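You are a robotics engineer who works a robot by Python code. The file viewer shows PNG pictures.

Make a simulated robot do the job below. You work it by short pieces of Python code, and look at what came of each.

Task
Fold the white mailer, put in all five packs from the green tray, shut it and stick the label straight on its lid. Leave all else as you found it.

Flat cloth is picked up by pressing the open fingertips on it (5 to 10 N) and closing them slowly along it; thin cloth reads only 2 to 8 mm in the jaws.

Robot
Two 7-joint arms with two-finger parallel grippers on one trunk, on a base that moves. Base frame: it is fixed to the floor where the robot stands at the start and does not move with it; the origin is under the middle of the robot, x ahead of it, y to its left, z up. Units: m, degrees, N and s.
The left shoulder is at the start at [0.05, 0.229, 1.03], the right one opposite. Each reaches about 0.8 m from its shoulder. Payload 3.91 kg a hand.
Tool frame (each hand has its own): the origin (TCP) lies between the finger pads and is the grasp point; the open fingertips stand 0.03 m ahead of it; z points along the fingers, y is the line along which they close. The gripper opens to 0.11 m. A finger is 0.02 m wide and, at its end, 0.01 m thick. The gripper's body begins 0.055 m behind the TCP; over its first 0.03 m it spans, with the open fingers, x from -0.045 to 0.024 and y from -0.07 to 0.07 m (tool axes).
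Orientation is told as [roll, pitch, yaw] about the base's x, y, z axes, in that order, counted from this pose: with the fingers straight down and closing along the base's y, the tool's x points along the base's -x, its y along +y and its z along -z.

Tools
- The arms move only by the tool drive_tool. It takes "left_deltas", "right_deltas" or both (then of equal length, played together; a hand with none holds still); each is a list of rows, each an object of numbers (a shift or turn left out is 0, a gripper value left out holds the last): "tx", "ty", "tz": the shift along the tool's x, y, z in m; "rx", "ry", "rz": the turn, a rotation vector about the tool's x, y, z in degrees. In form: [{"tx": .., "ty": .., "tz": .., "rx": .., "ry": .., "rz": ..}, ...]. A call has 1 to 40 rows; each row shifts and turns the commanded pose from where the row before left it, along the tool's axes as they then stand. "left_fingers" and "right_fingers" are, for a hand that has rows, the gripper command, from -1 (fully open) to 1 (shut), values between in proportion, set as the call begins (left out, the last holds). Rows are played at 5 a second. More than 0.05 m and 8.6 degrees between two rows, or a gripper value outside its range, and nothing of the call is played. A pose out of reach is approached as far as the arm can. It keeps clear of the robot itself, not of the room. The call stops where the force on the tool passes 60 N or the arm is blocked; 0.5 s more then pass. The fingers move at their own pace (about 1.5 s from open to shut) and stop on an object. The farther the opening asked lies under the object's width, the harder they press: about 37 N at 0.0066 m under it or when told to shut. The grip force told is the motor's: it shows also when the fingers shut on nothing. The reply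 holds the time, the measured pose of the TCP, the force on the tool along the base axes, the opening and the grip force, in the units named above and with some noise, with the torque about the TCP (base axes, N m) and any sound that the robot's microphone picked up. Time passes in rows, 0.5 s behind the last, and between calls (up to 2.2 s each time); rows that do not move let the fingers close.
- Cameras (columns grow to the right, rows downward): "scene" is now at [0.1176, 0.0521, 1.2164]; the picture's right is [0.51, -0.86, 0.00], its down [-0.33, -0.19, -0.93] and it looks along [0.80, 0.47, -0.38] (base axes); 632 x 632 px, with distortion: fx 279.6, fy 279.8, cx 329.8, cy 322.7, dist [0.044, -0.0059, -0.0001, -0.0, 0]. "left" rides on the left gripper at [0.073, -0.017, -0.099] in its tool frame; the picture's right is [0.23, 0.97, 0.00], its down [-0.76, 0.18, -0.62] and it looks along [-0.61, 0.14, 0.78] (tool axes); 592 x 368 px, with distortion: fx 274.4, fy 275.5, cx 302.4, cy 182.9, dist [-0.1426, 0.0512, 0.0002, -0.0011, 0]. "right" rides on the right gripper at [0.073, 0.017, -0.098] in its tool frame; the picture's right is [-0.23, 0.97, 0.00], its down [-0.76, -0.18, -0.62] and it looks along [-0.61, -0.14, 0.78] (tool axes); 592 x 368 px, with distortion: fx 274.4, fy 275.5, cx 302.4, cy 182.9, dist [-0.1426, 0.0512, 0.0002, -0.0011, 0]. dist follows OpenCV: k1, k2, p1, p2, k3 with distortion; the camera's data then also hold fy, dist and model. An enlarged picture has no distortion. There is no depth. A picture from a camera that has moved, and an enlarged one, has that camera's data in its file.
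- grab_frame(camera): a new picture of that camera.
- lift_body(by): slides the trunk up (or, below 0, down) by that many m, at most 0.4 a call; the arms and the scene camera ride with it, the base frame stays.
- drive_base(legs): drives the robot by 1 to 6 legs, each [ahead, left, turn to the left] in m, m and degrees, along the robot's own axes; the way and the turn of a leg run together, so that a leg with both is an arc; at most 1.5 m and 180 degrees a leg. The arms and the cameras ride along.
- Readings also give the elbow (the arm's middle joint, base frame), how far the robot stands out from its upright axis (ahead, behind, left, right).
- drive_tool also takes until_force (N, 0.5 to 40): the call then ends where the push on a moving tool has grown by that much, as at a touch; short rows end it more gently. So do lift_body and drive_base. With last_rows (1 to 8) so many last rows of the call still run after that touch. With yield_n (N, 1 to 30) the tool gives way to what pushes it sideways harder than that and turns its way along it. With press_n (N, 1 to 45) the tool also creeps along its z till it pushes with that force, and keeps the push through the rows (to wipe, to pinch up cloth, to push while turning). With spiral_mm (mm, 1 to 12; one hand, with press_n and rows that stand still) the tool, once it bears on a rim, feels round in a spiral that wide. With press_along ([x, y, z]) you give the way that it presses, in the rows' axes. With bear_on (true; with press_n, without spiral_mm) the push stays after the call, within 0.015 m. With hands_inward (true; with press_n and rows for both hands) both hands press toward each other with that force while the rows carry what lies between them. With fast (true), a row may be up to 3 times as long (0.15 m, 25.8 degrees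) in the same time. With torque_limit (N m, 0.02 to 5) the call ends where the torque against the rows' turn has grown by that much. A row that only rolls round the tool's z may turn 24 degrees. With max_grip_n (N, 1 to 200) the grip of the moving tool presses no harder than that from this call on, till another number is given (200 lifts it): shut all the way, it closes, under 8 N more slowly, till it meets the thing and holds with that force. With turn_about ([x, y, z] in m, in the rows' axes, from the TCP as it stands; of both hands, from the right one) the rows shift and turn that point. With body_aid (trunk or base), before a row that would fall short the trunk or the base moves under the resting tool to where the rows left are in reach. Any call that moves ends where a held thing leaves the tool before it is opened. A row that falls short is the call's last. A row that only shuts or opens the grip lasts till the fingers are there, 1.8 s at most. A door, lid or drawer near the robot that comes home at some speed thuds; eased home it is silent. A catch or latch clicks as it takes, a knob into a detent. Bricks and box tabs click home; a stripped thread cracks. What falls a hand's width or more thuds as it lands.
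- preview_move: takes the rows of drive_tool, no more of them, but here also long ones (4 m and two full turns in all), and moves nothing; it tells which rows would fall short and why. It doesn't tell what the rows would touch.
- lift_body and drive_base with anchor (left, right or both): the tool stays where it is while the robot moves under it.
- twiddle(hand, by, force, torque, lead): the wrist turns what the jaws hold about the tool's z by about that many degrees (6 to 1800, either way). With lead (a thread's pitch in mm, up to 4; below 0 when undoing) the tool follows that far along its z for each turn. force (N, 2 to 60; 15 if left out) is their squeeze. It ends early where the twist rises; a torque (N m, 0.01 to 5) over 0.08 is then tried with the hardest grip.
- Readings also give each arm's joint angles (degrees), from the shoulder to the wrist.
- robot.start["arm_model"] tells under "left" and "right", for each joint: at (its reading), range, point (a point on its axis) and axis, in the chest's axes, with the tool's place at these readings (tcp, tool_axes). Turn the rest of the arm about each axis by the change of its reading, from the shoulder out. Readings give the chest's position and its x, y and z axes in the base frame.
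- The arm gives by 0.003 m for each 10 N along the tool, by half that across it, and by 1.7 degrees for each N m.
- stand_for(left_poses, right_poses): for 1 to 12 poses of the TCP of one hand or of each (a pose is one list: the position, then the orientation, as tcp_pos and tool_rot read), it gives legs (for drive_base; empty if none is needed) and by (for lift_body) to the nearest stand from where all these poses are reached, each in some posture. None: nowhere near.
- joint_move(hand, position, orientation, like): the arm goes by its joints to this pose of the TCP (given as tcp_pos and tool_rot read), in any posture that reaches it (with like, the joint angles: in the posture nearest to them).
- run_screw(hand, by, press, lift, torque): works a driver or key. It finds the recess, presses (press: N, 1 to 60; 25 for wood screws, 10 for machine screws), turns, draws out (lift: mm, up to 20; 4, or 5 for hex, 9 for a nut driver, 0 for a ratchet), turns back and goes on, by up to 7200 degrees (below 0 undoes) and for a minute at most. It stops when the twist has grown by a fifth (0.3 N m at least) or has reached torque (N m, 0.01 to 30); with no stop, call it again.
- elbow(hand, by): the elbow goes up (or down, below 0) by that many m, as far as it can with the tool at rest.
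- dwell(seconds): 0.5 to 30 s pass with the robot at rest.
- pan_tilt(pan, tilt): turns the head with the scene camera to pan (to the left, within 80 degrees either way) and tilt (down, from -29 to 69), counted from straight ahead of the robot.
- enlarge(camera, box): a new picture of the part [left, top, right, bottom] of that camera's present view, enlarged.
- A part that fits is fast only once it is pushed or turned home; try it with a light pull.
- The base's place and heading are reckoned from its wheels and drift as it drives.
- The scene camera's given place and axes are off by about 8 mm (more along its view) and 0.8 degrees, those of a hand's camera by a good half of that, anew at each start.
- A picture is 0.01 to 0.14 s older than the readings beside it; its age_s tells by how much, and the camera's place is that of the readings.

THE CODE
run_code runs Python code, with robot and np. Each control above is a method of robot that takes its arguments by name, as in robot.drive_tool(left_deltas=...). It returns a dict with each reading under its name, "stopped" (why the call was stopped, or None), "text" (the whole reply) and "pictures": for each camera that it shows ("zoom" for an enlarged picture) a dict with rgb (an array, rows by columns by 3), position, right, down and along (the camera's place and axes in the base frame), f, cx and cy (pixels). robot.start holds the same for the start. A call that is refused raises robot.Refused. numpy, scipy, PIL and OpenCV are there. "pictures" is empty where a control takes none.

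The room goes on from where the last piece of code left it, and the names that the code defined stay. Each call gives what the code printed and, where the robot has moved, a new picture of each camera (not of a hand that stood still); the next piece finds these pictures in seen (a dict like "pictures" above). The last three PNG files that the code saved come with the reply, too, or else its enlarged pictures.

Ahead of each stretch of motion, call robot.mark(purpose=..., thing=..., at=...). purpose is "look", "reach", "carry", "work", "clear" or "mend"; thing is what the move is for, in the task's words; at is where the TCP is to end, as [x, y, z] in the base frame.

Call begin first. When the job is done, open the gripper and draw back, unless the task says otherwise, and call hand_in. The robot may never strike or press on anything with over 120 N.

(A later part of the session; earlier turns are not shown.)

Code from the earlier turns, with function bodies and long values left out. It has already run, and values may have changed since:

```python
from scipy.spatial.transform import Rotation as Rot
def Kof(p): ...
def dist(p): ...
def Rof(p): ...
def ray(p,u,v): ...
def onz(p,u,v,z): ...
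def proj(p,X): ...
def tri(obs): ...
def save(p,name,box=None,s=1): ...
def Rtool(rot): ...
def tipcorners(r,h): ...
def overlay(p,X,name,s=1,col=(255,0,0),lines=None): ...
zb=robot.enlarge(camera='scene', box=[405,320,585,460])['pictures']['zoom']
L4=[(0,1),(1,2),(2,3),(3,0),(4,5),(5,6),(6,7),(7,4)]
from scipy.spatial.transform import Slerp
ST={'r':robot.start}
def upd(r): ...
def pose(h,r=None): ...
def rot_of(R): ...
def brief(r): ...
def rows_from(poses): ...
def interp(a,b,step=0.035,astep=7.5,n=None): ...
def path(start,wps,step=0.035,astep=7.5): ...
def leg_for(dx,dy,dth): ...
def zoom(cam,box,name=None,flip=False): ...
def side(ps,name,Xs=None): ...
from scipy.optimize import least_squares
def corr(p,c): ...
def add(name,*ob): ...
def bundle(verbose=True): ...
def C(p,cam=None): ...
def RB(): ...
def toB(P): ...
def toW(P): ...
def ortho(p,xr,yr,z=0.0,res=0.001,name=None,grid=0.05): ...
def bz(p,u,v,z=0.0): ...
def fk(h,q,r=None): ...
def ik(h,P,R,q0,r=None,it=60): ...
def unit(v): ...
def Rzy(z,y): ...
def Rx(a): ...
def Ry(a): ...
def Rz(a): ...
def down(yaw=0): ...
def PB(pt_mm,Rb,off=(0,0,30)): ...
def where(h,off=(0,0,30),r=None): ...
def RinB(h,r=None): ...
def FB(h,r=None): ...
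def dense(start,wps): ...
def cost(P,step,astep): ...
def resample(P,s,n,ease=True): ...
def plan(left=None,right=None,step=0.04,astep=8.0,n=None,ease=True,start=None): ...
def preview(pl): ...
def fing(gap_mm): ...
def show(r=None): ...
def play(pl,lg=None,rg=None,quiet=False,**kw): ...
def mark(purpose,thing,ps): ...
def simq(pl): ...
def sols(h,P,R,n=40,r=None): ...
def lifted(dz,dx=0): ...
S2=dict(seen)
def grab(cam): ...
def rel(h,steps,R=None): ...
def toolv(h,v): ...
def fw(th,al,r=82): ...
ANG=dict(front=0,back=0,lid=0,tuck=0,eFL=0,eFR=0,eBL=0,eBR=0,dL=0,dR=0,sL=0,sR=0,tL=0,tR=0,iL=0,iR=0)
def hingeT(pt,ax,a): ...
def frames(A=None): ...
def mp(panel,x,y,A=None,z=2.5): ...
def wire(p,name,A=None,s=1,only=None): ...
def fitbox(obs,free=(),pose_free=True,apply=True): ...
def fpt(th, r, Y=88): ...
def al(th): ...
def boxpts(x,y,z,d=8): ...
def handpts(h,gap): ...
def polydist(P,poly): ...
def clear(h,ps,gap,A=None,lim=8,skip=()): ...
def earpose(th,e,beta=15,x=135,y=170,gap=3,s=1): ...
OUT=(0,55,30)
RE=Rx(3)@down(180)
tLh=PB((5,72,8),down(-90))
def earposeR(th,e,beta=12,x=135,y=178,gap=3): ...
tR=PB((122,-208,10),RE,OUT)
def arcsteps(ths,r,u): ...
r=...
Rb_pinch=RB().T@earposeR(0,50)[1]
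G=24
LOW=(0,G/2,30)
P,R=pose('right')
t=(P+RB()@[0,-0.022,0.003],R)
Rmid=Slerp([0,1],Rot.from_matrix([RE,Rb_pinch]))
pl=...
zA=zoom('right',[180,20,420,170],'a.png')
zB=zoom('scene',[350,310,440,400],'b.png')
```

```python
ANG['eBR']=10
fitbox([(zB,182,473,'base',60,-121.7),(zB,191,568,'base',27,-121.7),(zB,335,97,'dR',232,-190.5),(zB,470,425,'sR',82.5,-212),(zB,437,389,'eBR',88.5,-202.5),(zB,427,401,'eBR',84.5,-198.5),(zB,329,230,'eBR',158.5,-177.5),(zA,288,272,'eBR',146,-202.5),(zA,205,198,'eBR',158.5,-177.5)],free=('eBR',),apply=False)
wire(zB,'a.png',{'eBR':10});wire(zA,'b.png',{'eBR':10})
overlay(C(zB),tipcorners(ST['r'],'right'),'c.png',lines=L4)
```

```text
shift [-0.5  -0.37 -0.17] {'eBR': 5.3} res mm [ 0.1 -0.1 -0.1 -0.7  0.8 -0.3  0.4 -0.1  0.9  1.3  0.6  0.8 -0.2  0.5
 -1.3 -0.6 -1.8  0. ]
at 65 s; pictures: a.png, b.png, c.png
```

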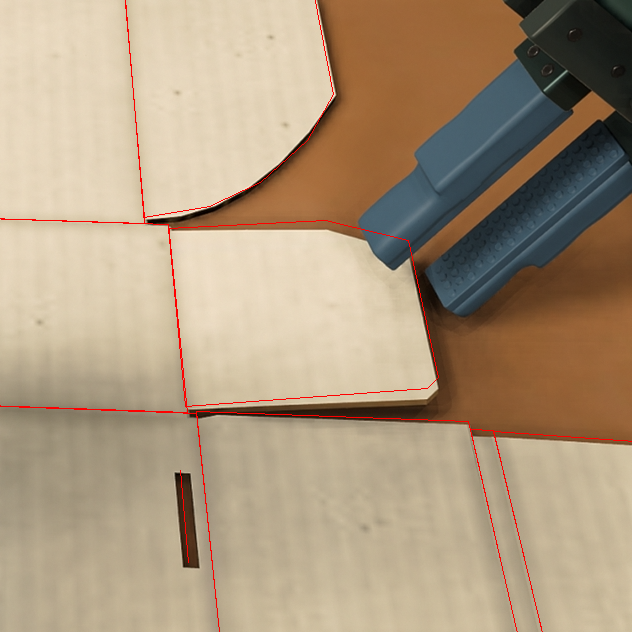

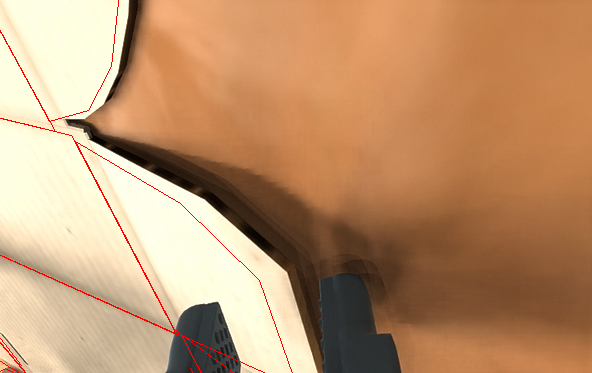

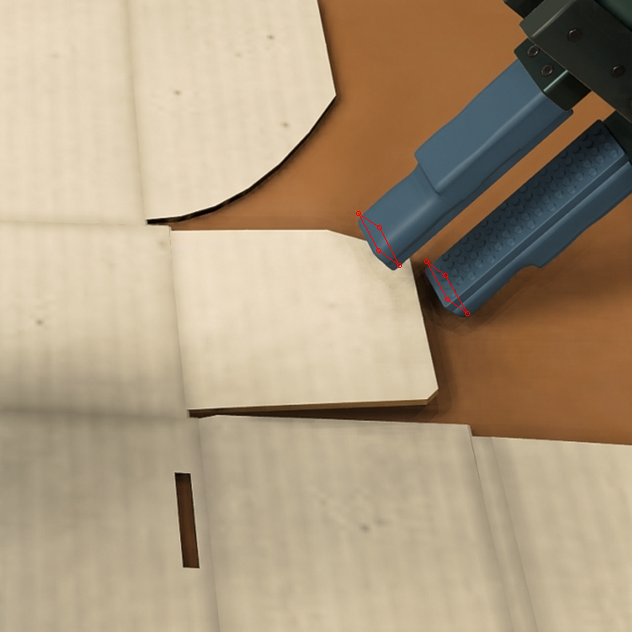

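```python
ANG['eBR']=5.3
def Rpin(e,beta):
    b=np.radians(beta);return frames({'back':0,'eBR':e})['eBR'][:3,:3]@Rzy([-np.sin(b),np.cos(b),0],[0,0,-1])
def Eear(e,x=132): return mp('eBR',x,-202.5,{'eBR':e,'back':0},z=0)
Ra=Rpin(68,4)
play(plan(right=[PB((132,-208,7),Ra,LOW)],step=0.02,astep=6),quiet=True)
r=upd(robot.drive_tool(right_deltas=rel('right',[(0,0,-1.2)]*8),until_force=2.0));pz=where('right',LOW);print(pz,FB('right'),r['stopped'])
z0=pz[2]+0.3
wp=[PB((132,-201.2,z0),Ra,LOW)]
for e,ee,b,d in [(9,66,5,3.8),(15,61,7,4.5),(22,56,9,6),(29,52,11,12),(36,50,12,26),(42,50,12,42)]:
    Rb=Rpin(ee,b);wp.append(PB(Eear(e,135)+Rb[:,2]*d,Rb,LOW))
tP=earposeR(0,50)
wp.append(tP)
pl=plan(right=wp,step=0.006,astep=3.5)
preview(pl)
print([clear('right',w,G,{'eBR':e},lim=3) for w,e in zip(wp,[6,9,15,22,29,36,42,42])])
pl1={'right':pl['right']}
play(pl1)
zA=zoom('right',[180,20,420,170],'a.png');zA['cam']='right';zB=zoom('scene',[350,300,440,390],'b.png');zB['cam']='scene'
```

```text
[ 132.2917 -209.0499    4.2545] [ 1.1249 -0.7173  0.6   ] stopped in row 5 (right hand): the force on the tool changed by as much as was asked; the commanded pose now lies on the row's line, as far along as the tool got
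preview 15 rows: every row is in reach
[{'f+/table': 1, 'f+/eBR': 0}, {'f+/eBR': -1}, {'f+/eBR': 0}, {'f+/eBR': 0}, {'f+/eBR': 0}, {'f+/eBR': 0}, {'f+/eBR': 0}, {'f+/eBR': 0}]
t 70.8 stopped: None
  left tip [ 2.7 71.   2.4] z [-0.    0.01 -1.  ] y [ 1.  0. -0.] F [-4.1  6.8 31.1] gap 0.11 g 0.1 q [  87   29 -106  102   84  -74  -18]
  right tip [ 128.9 -141.6   19.2] z [-0.21  0.63 -0.75] y [ 0.   -0.77 -0.64] F [ 0.  -1.2  0.9] gap 0.0239 g 0.4 q [ 64  30 -67  58 -72  82  17]
  > right joints allow a turn about the tool's z of: [160.0, -190.0]
at 71 s; pictures: scene, right, a.png, b.png
```

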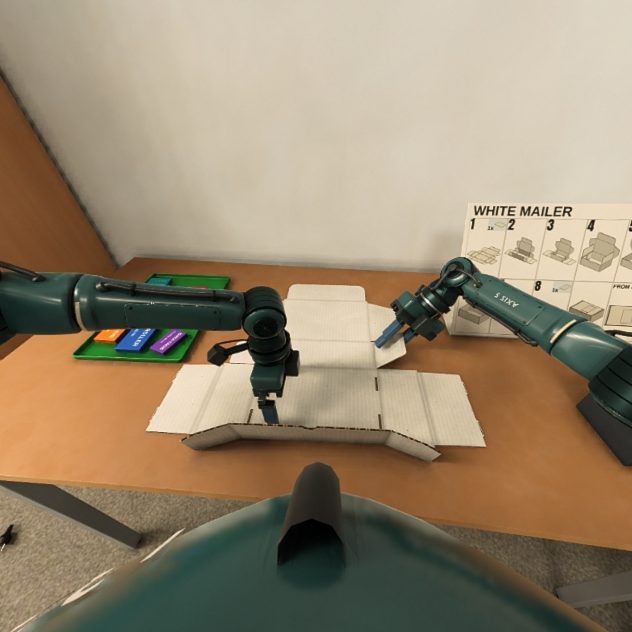

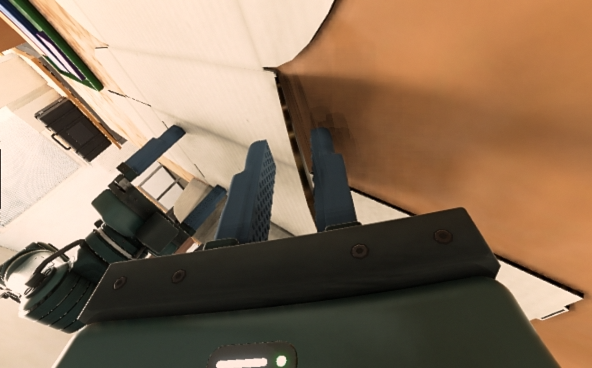

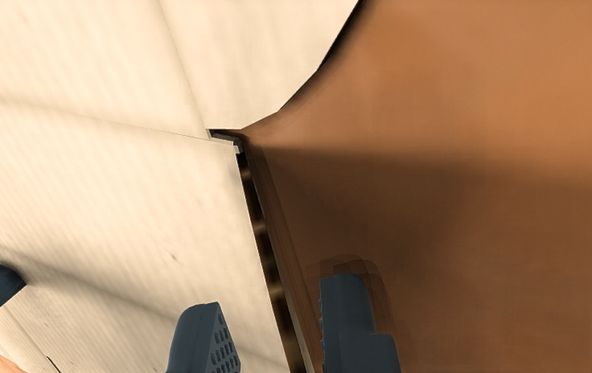

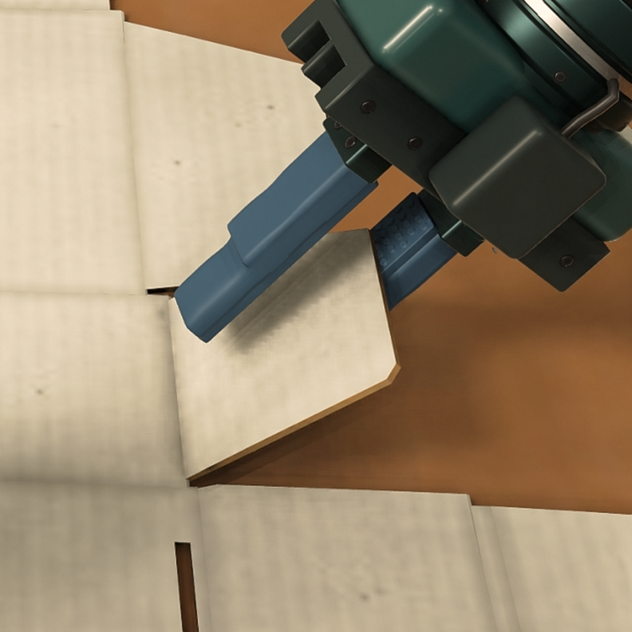

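```python
mark('work','white mailer back wall',earposeR(70,18))
r=upd(robot.drive_tool(right_deltas=[{}],right_fingers=1));show(r)
# grasp as measured, in the flap's frame
def ear_grasp():
    P,R=pose('right');Pb=toB(P)*1000;Rb=RB().T@R
    e=np.degrees(np.arctan2(-Rb[1,1],-Rb[2,1]))
    T=frames({'back':0,'eBR':e})['eBR'];Ti=np.linalg.inv(T)
    return e,Ti[:3,:3]@Pb+Ti[:3,3],Ti[:3,:3]@Rb
e0,gp,gR=ear_grasp();print(e0,gp,gR)
def eP(th,e,dz=0):
    T=frames({'back':th,'eBR':e})['eBR'];return PB((T@np.r_[gp,1])[:3]+[0,0,dz],T[:3,:3]@gR,(0,0,0))
def eof(th): return np.interp(th,[0,20,40,60,75,90,110,130,140],[e0,46,38,26,14,1,-8,-20,-27])
wr=[eP(th,eof(th),min(2,th*0.4)) for th in (3,8,14,20,30,40,50,60,70)]
wl=[PB((5,76,60),down(-90)),PB((10,130,125),down(-100)),PB((50,300,125),down(-150))]
pl=plan(right=wr,left=wl,step=0.025,astep=5)
preview(pl)
print([ (where('left')).round()]+[(toB(p[0])*1000).round() for p in pl['left'][:5]])
```

```text
t 72.1 stopped: None
  left tip [ 2.7 71.   2.4] z [-0.    0.01 -1.  ] y [ 1.  0. -0.] F [-4.3  6.8 31.9] gap 0.11 g 0.0 q [  87   29 -106  102   84  -74  -18]
  right tip [ 128.8 -142.    19.5] z [-0.21  0.63 -0.75] y [-0.   -0.77 -0.64] F [ 2.  -2.6 -0.4] gap 0.0023 g 37.2 q [ 64  30 -67  58 -72  81  18]
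  > right joints allow a turn about the tool's z of: [160.0, -190.0]
50.11311626786095 [ 134.9667 -179.259     0.3306] [[ 0.9786 -0.0003 -0.2059]
 [ 0.2059  0.      0.9786]
 [-0.0003 -1.      0.0001]]
preview 17 rows: every row is in reach
[array([ 3., 71.,  2.]), array([ 3., 71., 32.]), array([ 3., 72., 46.]), array([ 4., 74., 70.]), array([ 5., 79., 93.]), array([  7.,  94., 112.])]
at 72 s; pictures: scene, right
```

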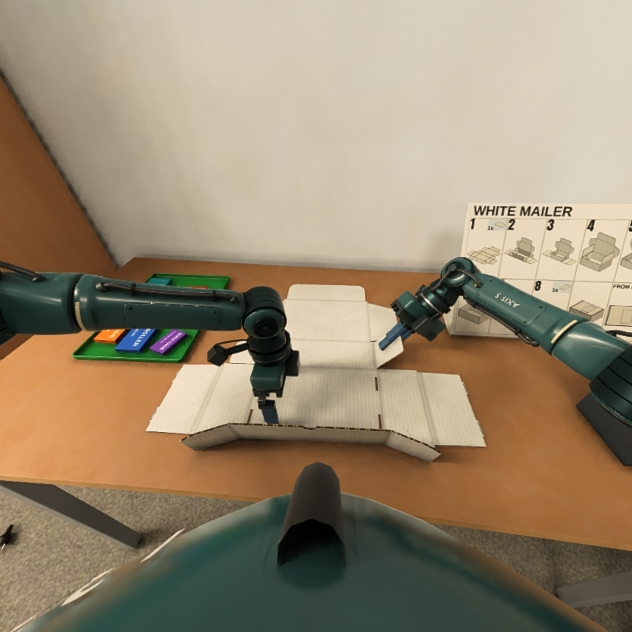

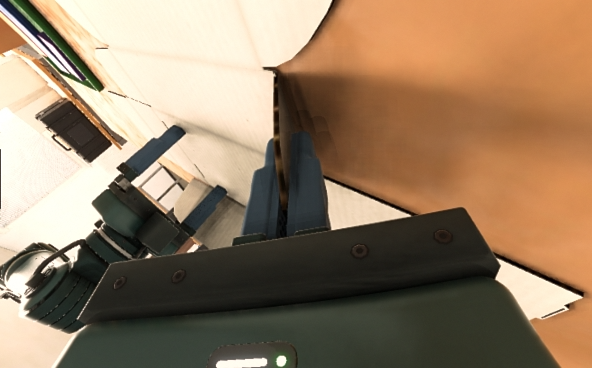

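```python
r=play(pl,lg=0);print(np.array(r['right_moment'])@RB())
CMD={'right':pl['right'][-1]}
for k in seen: seen[k]['cam']=k
zz=zoom('scene',[160,220,500,480]);zz['cam']='scene';wire(zz,'a.png',{'back':70,'eBR':18},s=1.5)
```

```text
t 76.7 stopped: None
  left tip [ 50.5 301.6 107.1] z [ 0.   -0.01 -1.  ] y [ 0.5  -0.87  0.01] F [ 0.  -0.5  0.6] gap 0.0 g 25.4 q [  97   59  -99   95   94  -86 -116]
  right tip [  91.5 -148.3   48.1] z [ 0.21  0.93 -0.3 ] y [ 0.89 -0.3  -0.34] F [-0.2 -0.7  0.8] gap 0.0023 g 37.1 q [ 30  46 -40  89 -57  51 -58]
  > left joints allow a turn about the tool's z of: [50.0, -290.0]
  > right joints allow a turn about the tool's z of: [300.0, -120.0]
[ 0.1313  0.2505 -0.08  ]
at 77 s; pictures: scene, right, left, a.png
```

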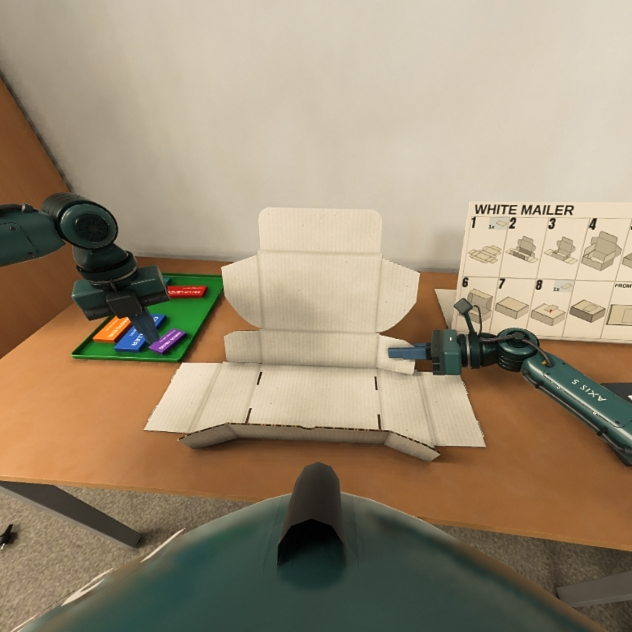

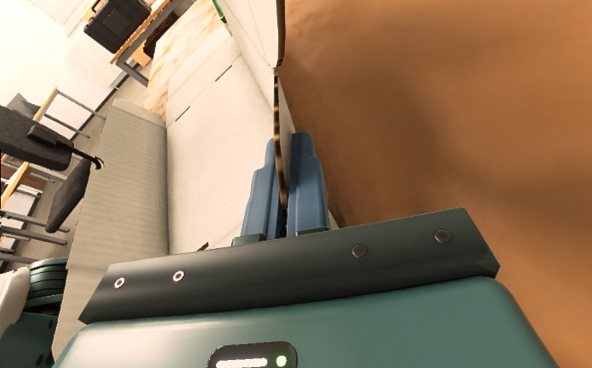

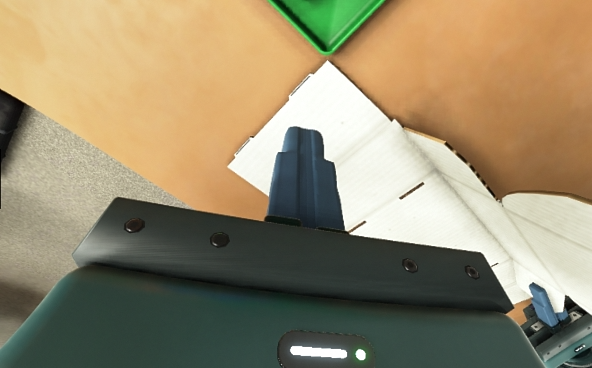

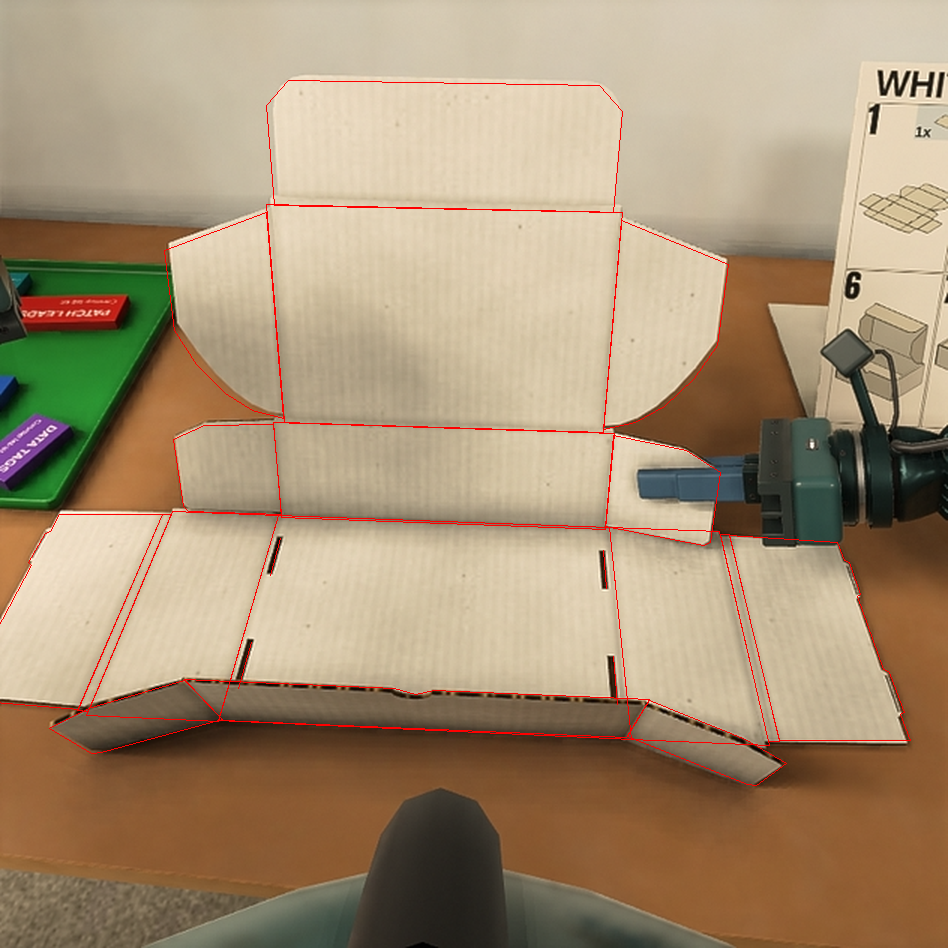

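```python
p=C(S2['scene'])
print('disp base left edge',[(toB(onz(p,u,v,0.80))*1000).round(0) for u,v in [(575,406),(628,467)]])
p=C(zb)
print('disp (start view)',[(toB(onz(p,u,v,0.80))*1000).round(0) for u,v in [(112,428),(328,443)]],[(toB(onz(p,u,v,0.865))*1000).round(0) for u,v in [(128,326),(353,345),(277,237)]])
q=ST['r']['right_joint angles'];print('elbow',(toB(ST['r']['right_elbow'])*1000).round())
for th in (80,90,110,130,140):
    ps=eP(th,eof(th),2);q,err,pts=ik('right',*ps,q);print(th,q.round(),(toB(pts[3])*1000).round(0),(toB(pts[5])*1000).round(0),clear('right',ps,3,{'back':th,'eBR':eof(th)},lim=18,skip=(('f+','eBR'),('f-','eBR'))))
def bpt(th,r,Y): return mp('back',82+r,Y,{'back':th},z=0)
for yaw,tilt in [(-150,0),(-170,0),(-170,8)]:
    Rb=Ry(tilt)@down(yaw)
    for th in (138,152):
        ps=PB(bpt(th,64,70)+[0,0,0],Rb,(-10,0,30));q,err,_=ik('left',*ps,ST['r']['left_joint angles'])
        print(yaw,tilt,th,q.round(),round(err,4),clear('left',ps,0,{'back':th,'eBR':-30,'eBL':-30},lim=15))
```

```text
disp base left edge [array([  17., -499.,   -0.]), array([ -92., -515.,   -0.])]
disp (start view) [array([-101., -513.,   -0.]), array([ -89., -633.,   -0.])] [array([ -91., -514.,   64.]), array([ -84., -634.,   64.]), array([  29., -625.,   64.])]
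elbow [-222. -476.  138.]
80 [ 29.  43. -38.  83. -53.  59. -75.] [-221. -466.  130.] [  60. -362.  101.] {}
90 [ 32.  40. -38.  77. -52.  68. -89.] [-206. -454.  128.] [  79. -365.   96.] {}
110 [  33.   40.  -37.   77.  -54.   73. -109.] [-203. -452.  129.] [  83. -363.  102.] {'body/iR': 17}
130 [  36.   41.  -39.   80.  -61.   76. -124.] [-195. -455.  138.] [  86. -350.  127.] {'body/table': 19, 'body/iR': 15}
140 [  38.   42.  -41.   84.  -67.   75. -130.] [-193. -461.  146.] [  82. -339.  147.] {}
-150 0 138 [ 88.  29. -98.  95.  87. -81. -86.] 0.0 {'f+/back': 0, 'f+/lid': 12, 'f-/back': -1, 'f-/lid': 7}
-150 0 152 [ 86.  30. -98.  97.  85. -80. -84.] 0.0 {'f+/back': 0, 'f+/lid': 14, 'f-/back': -1, 'f-/lid': 9}
-170 0 138 [  88.   28.  -98.   95.   87.  -81. -106.] 0.0 {'f+/back': 0, 'f+/lid': 12, 'f-/back': -1, 'f-/lid': 10}
-170 0 152 [  86.   29.  -99.   97.   86.  -80. -104.] 0.0 {'f+/back': 0, 'f+/lid': 14, 'f-/back': -1, 'f-/lid': 13}
-170 8 138 [  87.   25.  -97.   86.   95.  -85. -112.] 0.0 {'f+/back': 0, 'f+/lid': 14, 'f-/back': -1, 'f-/lid': 12}
-170 8 152 [  86.   26.  -98.   88.   93.  -84. -110.] 0.0 {'f+/back': 0, 'f+/lid': 15, 'f-/back': -1, 'f-/lid': 13}
at 77 s; pictures: none, as the robot has not moved
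```

```python
wr=[eP(th,eof(th),2) for th in (80,90,100,110,120,130,138)]
pl=plan(right=wr,step=0.025,astep=6,start=CMD)
mark('work','white mailer back wall',wr[-1])
if 'every row' in preview(pl):
    r=play(pl);print(np.array(r['right_moment'])@RB())
    CMD={'right':pl['right'][-1]}
    zz=zoom('scene',[160,260,500,520]);zz['cam']='scene';wire(zz,'a.png',{'back':138,'eBR':eof(138),'eBL':-20},s=1.5)
```

```text
preview 15 rows: every row is in reach
t 80.2 stopped: None
  left tip [ 50.4 301.8 107.1] z [ 0.   -0.01 -1.  ] y [ 0.5  -0.87  0.01] F [-0.1  0.4  0. ] gap 0.0 g 25.9 q [  97   59  -99   95   94  -86 -116]
  right tip [  55.4 -146.9   42.9] z [-0.14  0.88 -0.45] y [0.61 0.44 0.66] F [-0.6  1.2  2.1] gap 0.0023 g 37.0 q [  36   40  -37   82  -68   78 -127]
  > right joints allow a turn about the tool's z of: [350.0, -40.0]
[ 0.0337  0.2745 -0.14  ]
at 80 s; pictures: scene, right, a.png
```

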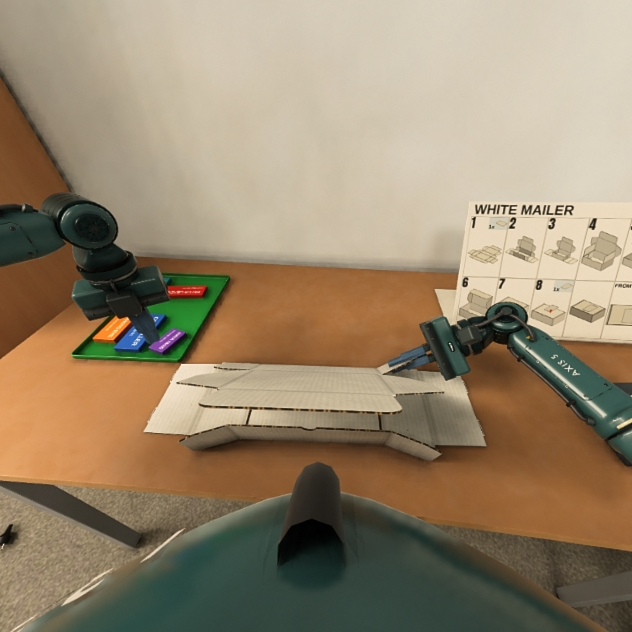

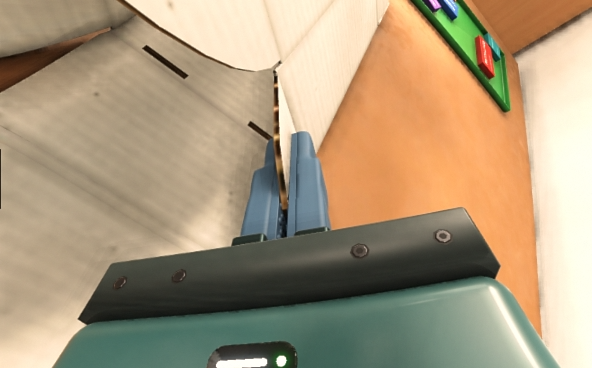

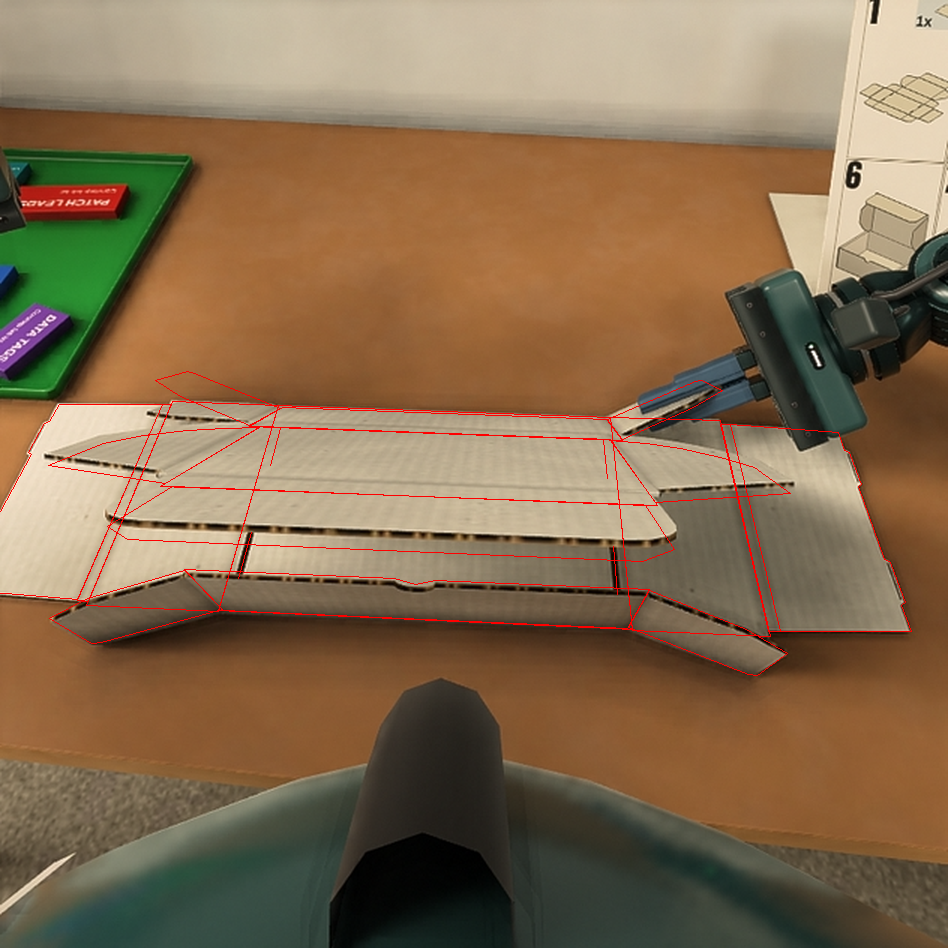

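```python
def eof(th): return np.interp(th,[0,20,40,60,75,90,110,130,140,150,160,170],[e0,46,38,26,14,1,-8,-20,-27,-35,-42,-46])
for th in (150,158,166): print(th,clear('right',eP(th,eof(th),2),3,{'back':th,'eBR':eof(th)},lim=16,skip=(('f+','eBR'),('f-','eBR'))))
wr=[eP(th,eof(th),2) for th in (144,150,156)]
pl=plan(right=wr,step=0.025,astep=4,start=CMD);pl['right']+=[pl['right'][-1]]*2
mark('work','white mailer back wall',wr[-1])
if 'every row' in preview(pl):
    r=play(pl);print(np.array(r['right_moment'])@RB())
    CMD={'right':pl['right'][-1]}
    zz=zoom('scene',[150,310,500,560]);zz['cam']='scene';wire(zz,'a.png',{'back':156,'eBR':eof(156),'eBL':-20},s=1.5)
    print(toB(pose('right')[0])*1000,toB(CMD['right'][0])*1000,Rot.from_matrix(RB().T@pose('right')[1]@CMD['right'][1].T@RB()).as_rotvec(degrees=True))
```

```text
150 {}
158 {}
166 {}
preview 9 rows: every row is in reach
t 82.3 stopped: None
  left tip [ 50.3 301.6 107.2] z [ 0.   -0.01 -1.  ] y [ 0.5  -0.87  0.01] F [0.3 0.2 1.1] gap 0.0 g 26.2 q [  97   59  -99   95   94  -86 -116]
  right tip [  46.9 -142.7   40.4] z [-0.09  0.77 -0.64] y [0.34 0.63 0.7 ] F [-0.4 -0.4  7. ] gap 0.0038 g 36.4 q [  38   43  -40   93  -80   76 -132]
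  > right joints allow a turn about the tool's z of: [310.0, -40.0]
[ 0.3154  0.9492 -0.01  ]
[  49.541  -165.6946   59.5   ] [  47.8009 -166.4211   56.9112] [0.6303 2.0037 0.2565]
at 83 s; pictures: scene, right, a.png
```

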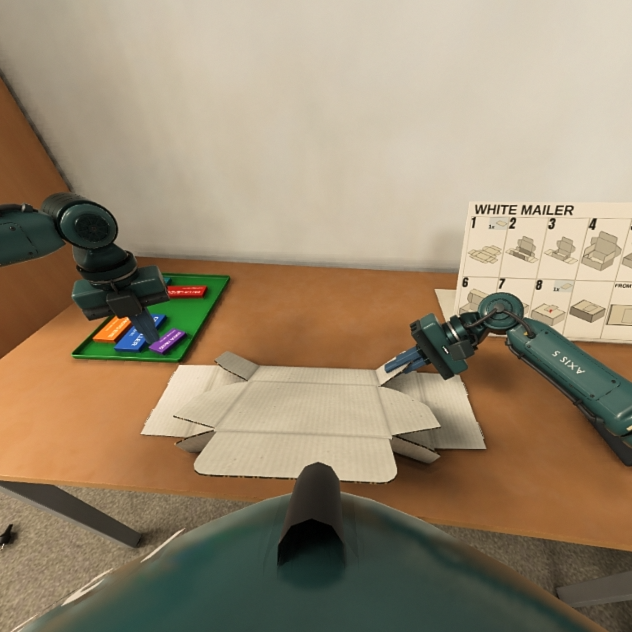

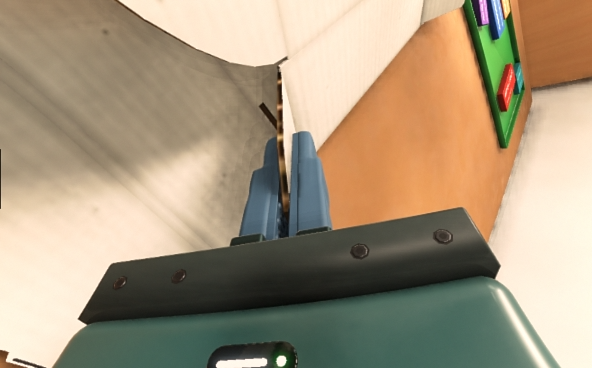

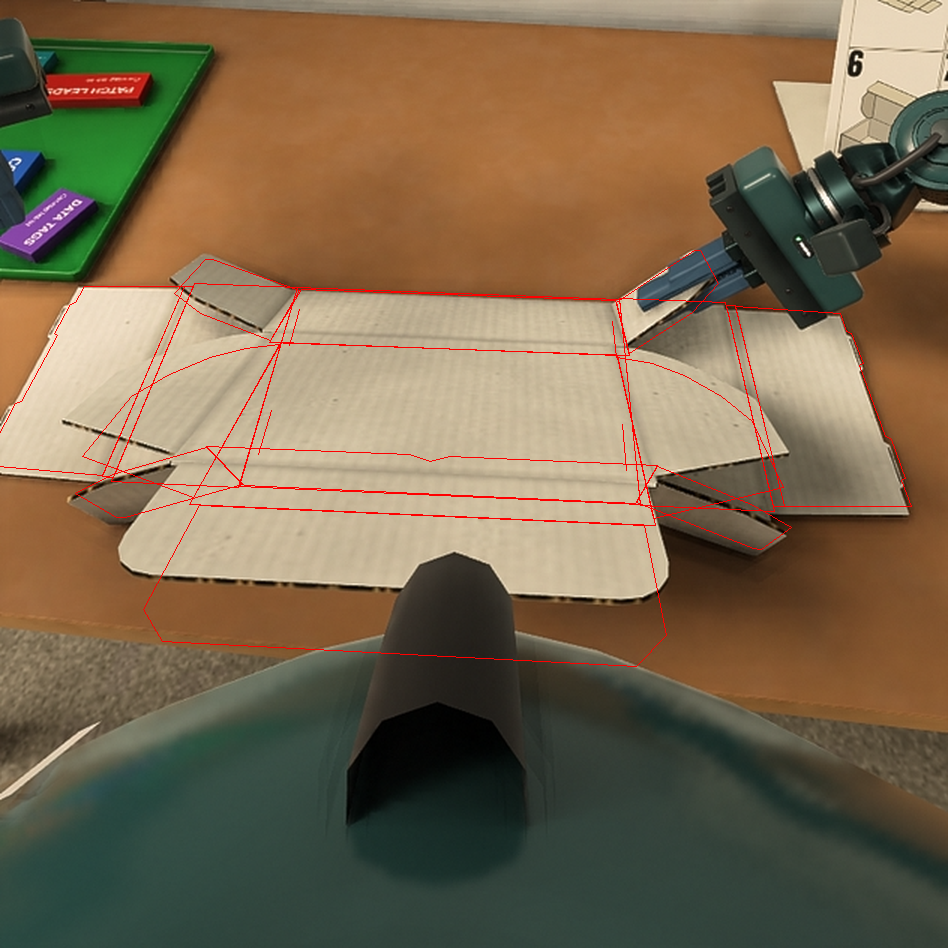

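```python
seq=[(146,-32),(135,-22),(120,-12),(105,-4),(92,2),(82,14),(76,30),(74,45),(74,58)]
wr=[eP(th,e,2 if th>90 else 1) for th,e in seq]
for (th,e),w in list(zip(seq,wr))[4:]: print(th,e,clear('right',w,3,{'back':th,'eBR':e},lim=15,skip=(('f+','eBR'),('f-','eBR'))))
pr=plan(right=wr,step=0.03,astep=7,start=CMD)['right']
tLh=PB((5,98,10),down(-90))
pL=plan(left=[PB((15,200,95),down(-115)),PB((5,110,55),down(-92)),tLh],step=0.04,astep=8)['left']
k=len(pr)-len(pL);print(len(pr),len(pL))
k=max(k,13);pL=[pL[0]]*k+pL;pr=pr+[pr[-1]]*(len(pL)-len(pr))
pl={'left':pL,'right':pr}
preview(pl)
print([clear('left',p,110,{'back':76,'lid':-3,'eBL':-15},lim=12) for p in pL[k::2]])
print([round(float(np.degrees(np.arctan2((RB().T@p[1])[2,0],(RB().T@p[1])[0,0])))) for p in pr])
```

```text
92 2 {}
82 14 {}
76 30 {}
74 45 {}
74 58 {}
22 11
preview 23 rows: every row is in reach
[{}, {}, {}, {}, {}, {'f+/table': 11, 'f+/base': 7, 'f-/table': 11, 'f-/base': 7}]
[164, 160, 154, 148, 142, 136, 129, 123, 116, 110, 103, 96, 90, 84, 79, 75, 72, 69, 67, 65, 64, 64, 64, 64]
at 84 s; pictures: scene
```

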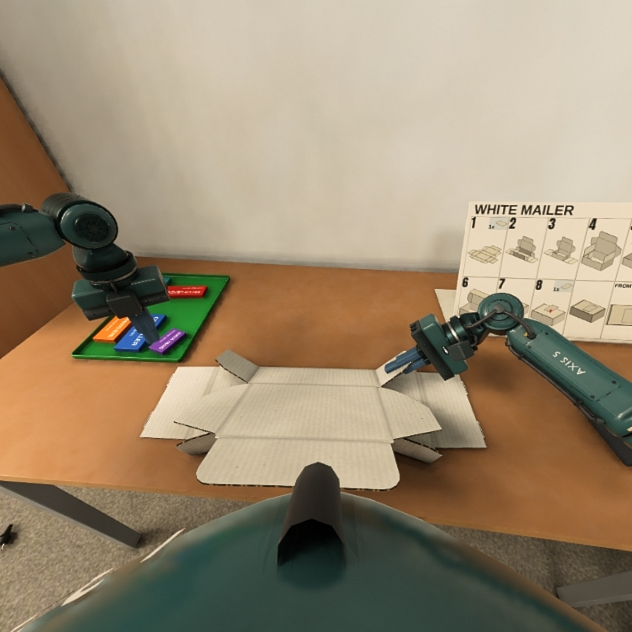

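```python
mark('work','white mailer back corner flap',pr[-1])
r=play(pl,lg=110);print(np.array(r['right_moment'])@RB())
CMD={'right':pl['right'][-1],'left':pl['left'][-1]}
ANG.update(back=74,eBR=58,eBL=-12)
zz=zoom('scene',[140,200,500,490]);zz['cam']='scene';wire(zz,'a.png',s=1.5)
for k in seen: seen[k]['cam']=k
wire(seen['left'],'b.png',s=1.5)
```

```text
t 89.5 stopped: None
  left tip [ 3.5 96.1  8.7] z [ 0.    0.01 -1.  ] y [ 1. -0.  0.] F [-0.  -0.4 -0.1] gap 0.1098 g 0.1 q [  87   34 -105  104   83  -75  -21]
  right tip [  75.6 -139.    52.1] z [ 0.74  0.53 -0.42] y [ 0.51 -0.84 -0.16] F [ 0.6 -0.   1.2] gap 0.0025 g 37.3 q [   9   42  -33  123 -157   39   30]
  > left joints allow a turn about the tool's z of: [150.0, -190.0]
  > right joints allow a turn about the tool's z of: [130.0, -210.0]
[ 0.55   -0.1844 -0.1   ]
at 90 s; pictures: scene, right, left, a.png, b.png
```

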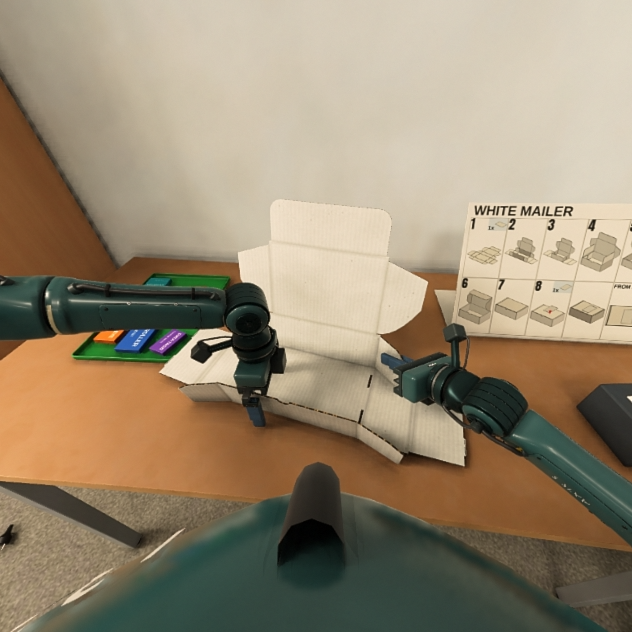

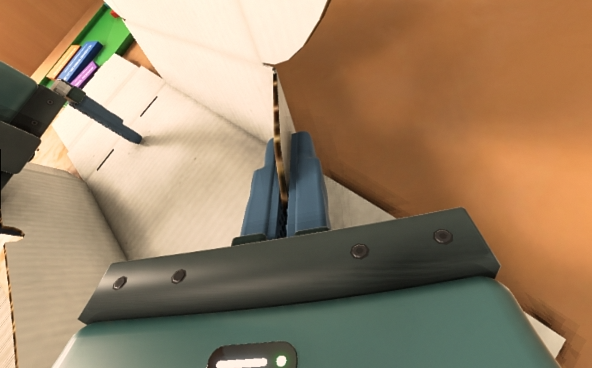

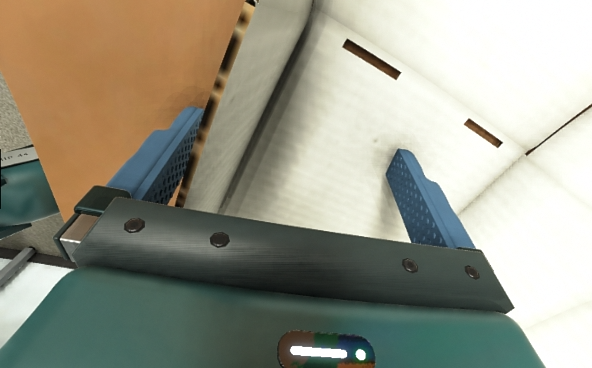

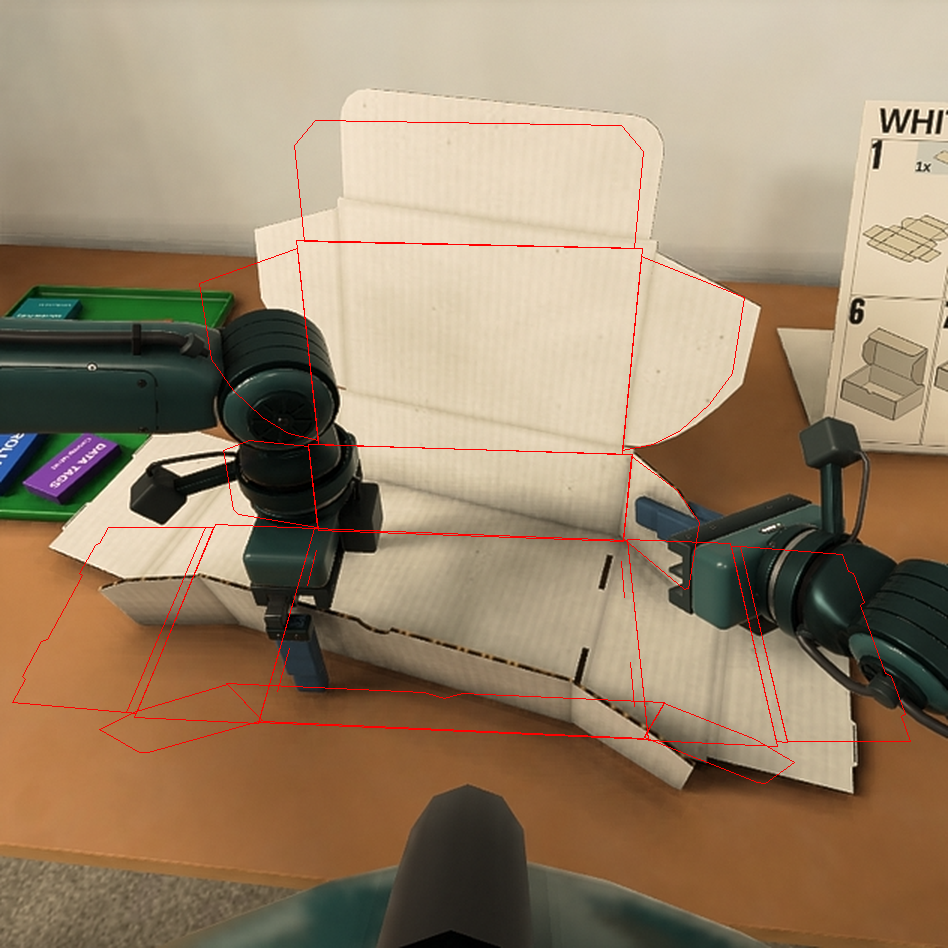

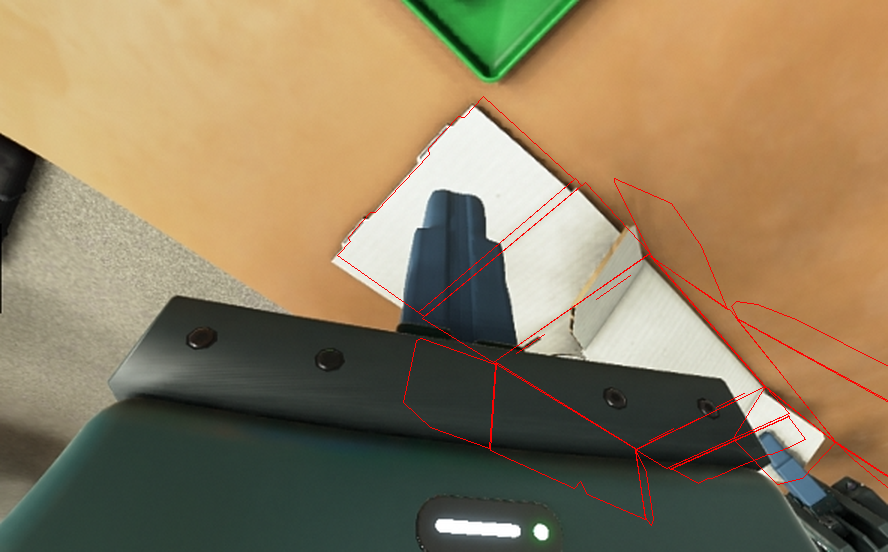

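```python
zA=zoom('scene',[60,270,270,430],'a.png');zA['cam']='scene'
zB=zoom('scene',[300,330,490,490],'b.png');zB['cam']='scene'
zC=zoom('right',[40,0,260,180],'c.png');zC['cam']='right'
```

```text
at 90 s; pictures: a.png, b.png, c.png
```

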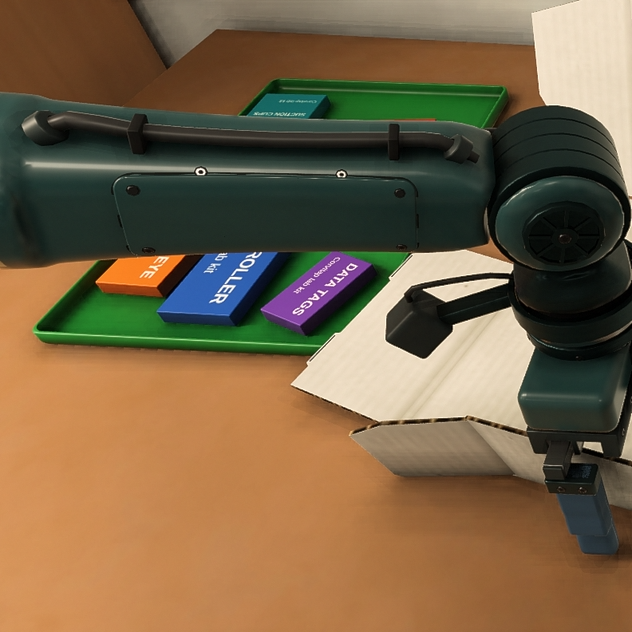

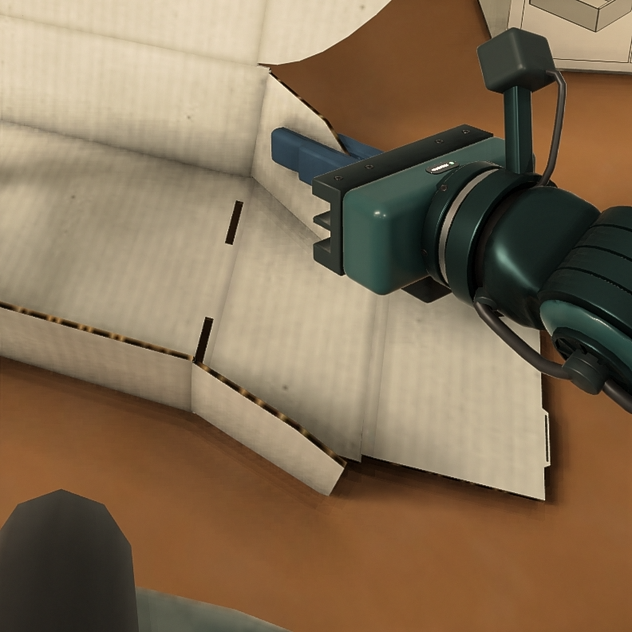

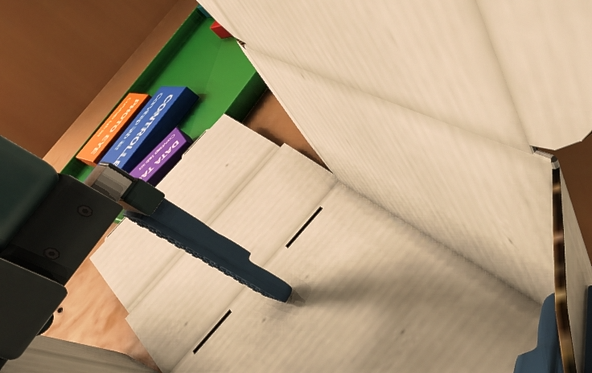

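```python
pL_=grab('left')
def fit6(obs,free=()):
    cp=[C(o[0]) for o in obs]
    def T(x):
        M=np.eye(4);M[:3,:3]=Rot.from_euler('xyz',x[3:6],degrees=True).as_matrix();M[:3,3]=x[:3];return M
    def res(x):
        A=dict(zip(free,x[6:]));out=[];M=T(x)
        for c,(p,u,v,pn,a,b) in zip(cp,obs):
            W=toW((M@np.r_[mp(pn,a,b,A),1])[:3]/1000);out+=list((proj(c,W)[0]-[u,v])/c['f']*np.dot(W-c['position'],c['along'])*1000)
        return np.r_[out,x[:6]*0.002,(x[6:]-[ANG[k] for k in free])*0.002]
    s=least_squares(res,np.r_[np.zeros(6),[ANG[k] for k in free]],x_scale=1.0)
    print(s.x[:6].round(1),{k:round(float(a),1) for k,a in zip(free,s.x[6:])},res(s.x)[:2*len(obs)].round(1))
    return T(s.x),dict(zip(free,s.x[6:]))
M,A=fit6([(zB,240,202,'base',60,-121.7),(zB,229,244,'base',27,-121.7),(zB,209,318,'base',-27,-121.7),(zB,194,357,'front',-164,-125.5),(zA,468,417,'front',-164,125.5),(zB,266,67,'back',163,-125.5),
 (zC,321,208,'base',60,121.7),(zC,287,247,'base',27,121.7),(zC,229,311,'base',-27,121.7),(zC,194,352,'base',-60,121.7),
 (pL_,346,42,'base',-60,121.7),(pL_,398,76,'base',-27,121.7),(pL_,467,121,'base',27,121.7),(pL_,500,143,'base',60,121.7)],free=('front','back'))
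print((M@[-82,60,0,1]).round(1),(M@[-82,100,0,1]).round(1),(M@[0,299,0,1]).round(1))
```

```text
[ 40.7  19.7  -1.2  -0.9  -0.  -15.4] {'front': 78.4, 'back': 73.9} [-0.  -1.3 -0.  -1.5 -0.  -0.4 -0.4  0.7  0.5 -0.6  3.2  1.   0.2 -1.7
  0.1 -1.9  0.4 -1.  -0.4 -0.9 -1.2 -1.2 -1.3 -2.1 -1.9 -1.7 -1.9 -0.9]
[-22.5  99.3  -2.2   1. ] [-11.9 137.8  -2.9   1. ] [119.9 308.   -6.    1. ]
at 90 s; pictures: none, as the robot has not moved
```

```python
def frontgrip(th,Y,r=52,M=np.eye(4)):
    T=M@frames({'front':th})['front']
    Rl=Rzy([1,0,0],[0,0,1])
    return PB((T@[-82-r,Y,1.5,1])[:3],T[:3,:3]@Rl,(0,0,0))
Mf=np.eye(4);Mf[:3,:3]=Rz(-15.4);Mf[:3,3]=[40.7,19.7,0]
tg=frontgrip(79,82,52,Mf);print((RB().T@tg[1]).round(2),toB(tg[0])*1000)
mark('mend','white mailer front wall',tg)
pl=plan(left=[tg],step=0.02,astep=6);preview(pl)
play(pl,quiet=True)
r=upd(robot.drive_tool(left_deltas=[{}],left_fingers=1));show(r)
P,R=pose('right')
t=(P-R[:,2]*0.075+[0,0,0.01],R)
mark('clear','white mailer back corner flap',t)
pl=plan(right=[t],step=0.022);pl['right']=[pl['right'][0]]*2+pl['right']
preview(pl);play(pl,rg=34)
```

```text
[[ 0.27  0.95  0.18]
 [ 0.96 -0.26 -0.05]
 [ 0.    0.19 -0.98]] [-26.146  123.1663  52.5446]
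preview 4 rows: every row is in reach
t 92.6 stopped: None
  left tip [-19.1 122.9  23.8] z [ 0.19 -0.06 -0.98] y [ 0.95 -0.26  0.19] F [-2.5  1.6  1. ] gap 0.0025 g 37.1 q [  91   46 -108  122   71  -69  -28]
  right tip [  75.8 -139.6   52.3] z [ 0.74  0.52 -0.42] y [ 0.51 -0.85 -0.16] F [ 0.8 -1.6  1.3] gap 0.0025 g 37.3 q [   9   42  -33  123 -158   39   30]
  > left joints allow a turn about the tool's z of: [150.0, -210.0]
preview 6 rows: every row is in reach
t 94.8 stopped: None
  left tip [-19.2 124.   24.3] z [ 0.19 -0.05 -0.98] y [ 0.94 -0.26  0.2 ] F [1.4 0.1 0.3] gap 0.0025 g 37.2 q [  91   46 -108  122   70  -69  -28]
  right tip [  19.3 -175.3   95.2] z [ 0.74  0.52 -0.43] y [ 0.51 -0.85 -0.15] F [ 0.5  0.  -0.2] gap 0.0344 g 0.1 q [  -3   53  -20  138 -154   42   34]
  > right joints allow a turn about the tool's z of: [150.0, -220.0]
at 95 s; pictures: scene, right, left
```

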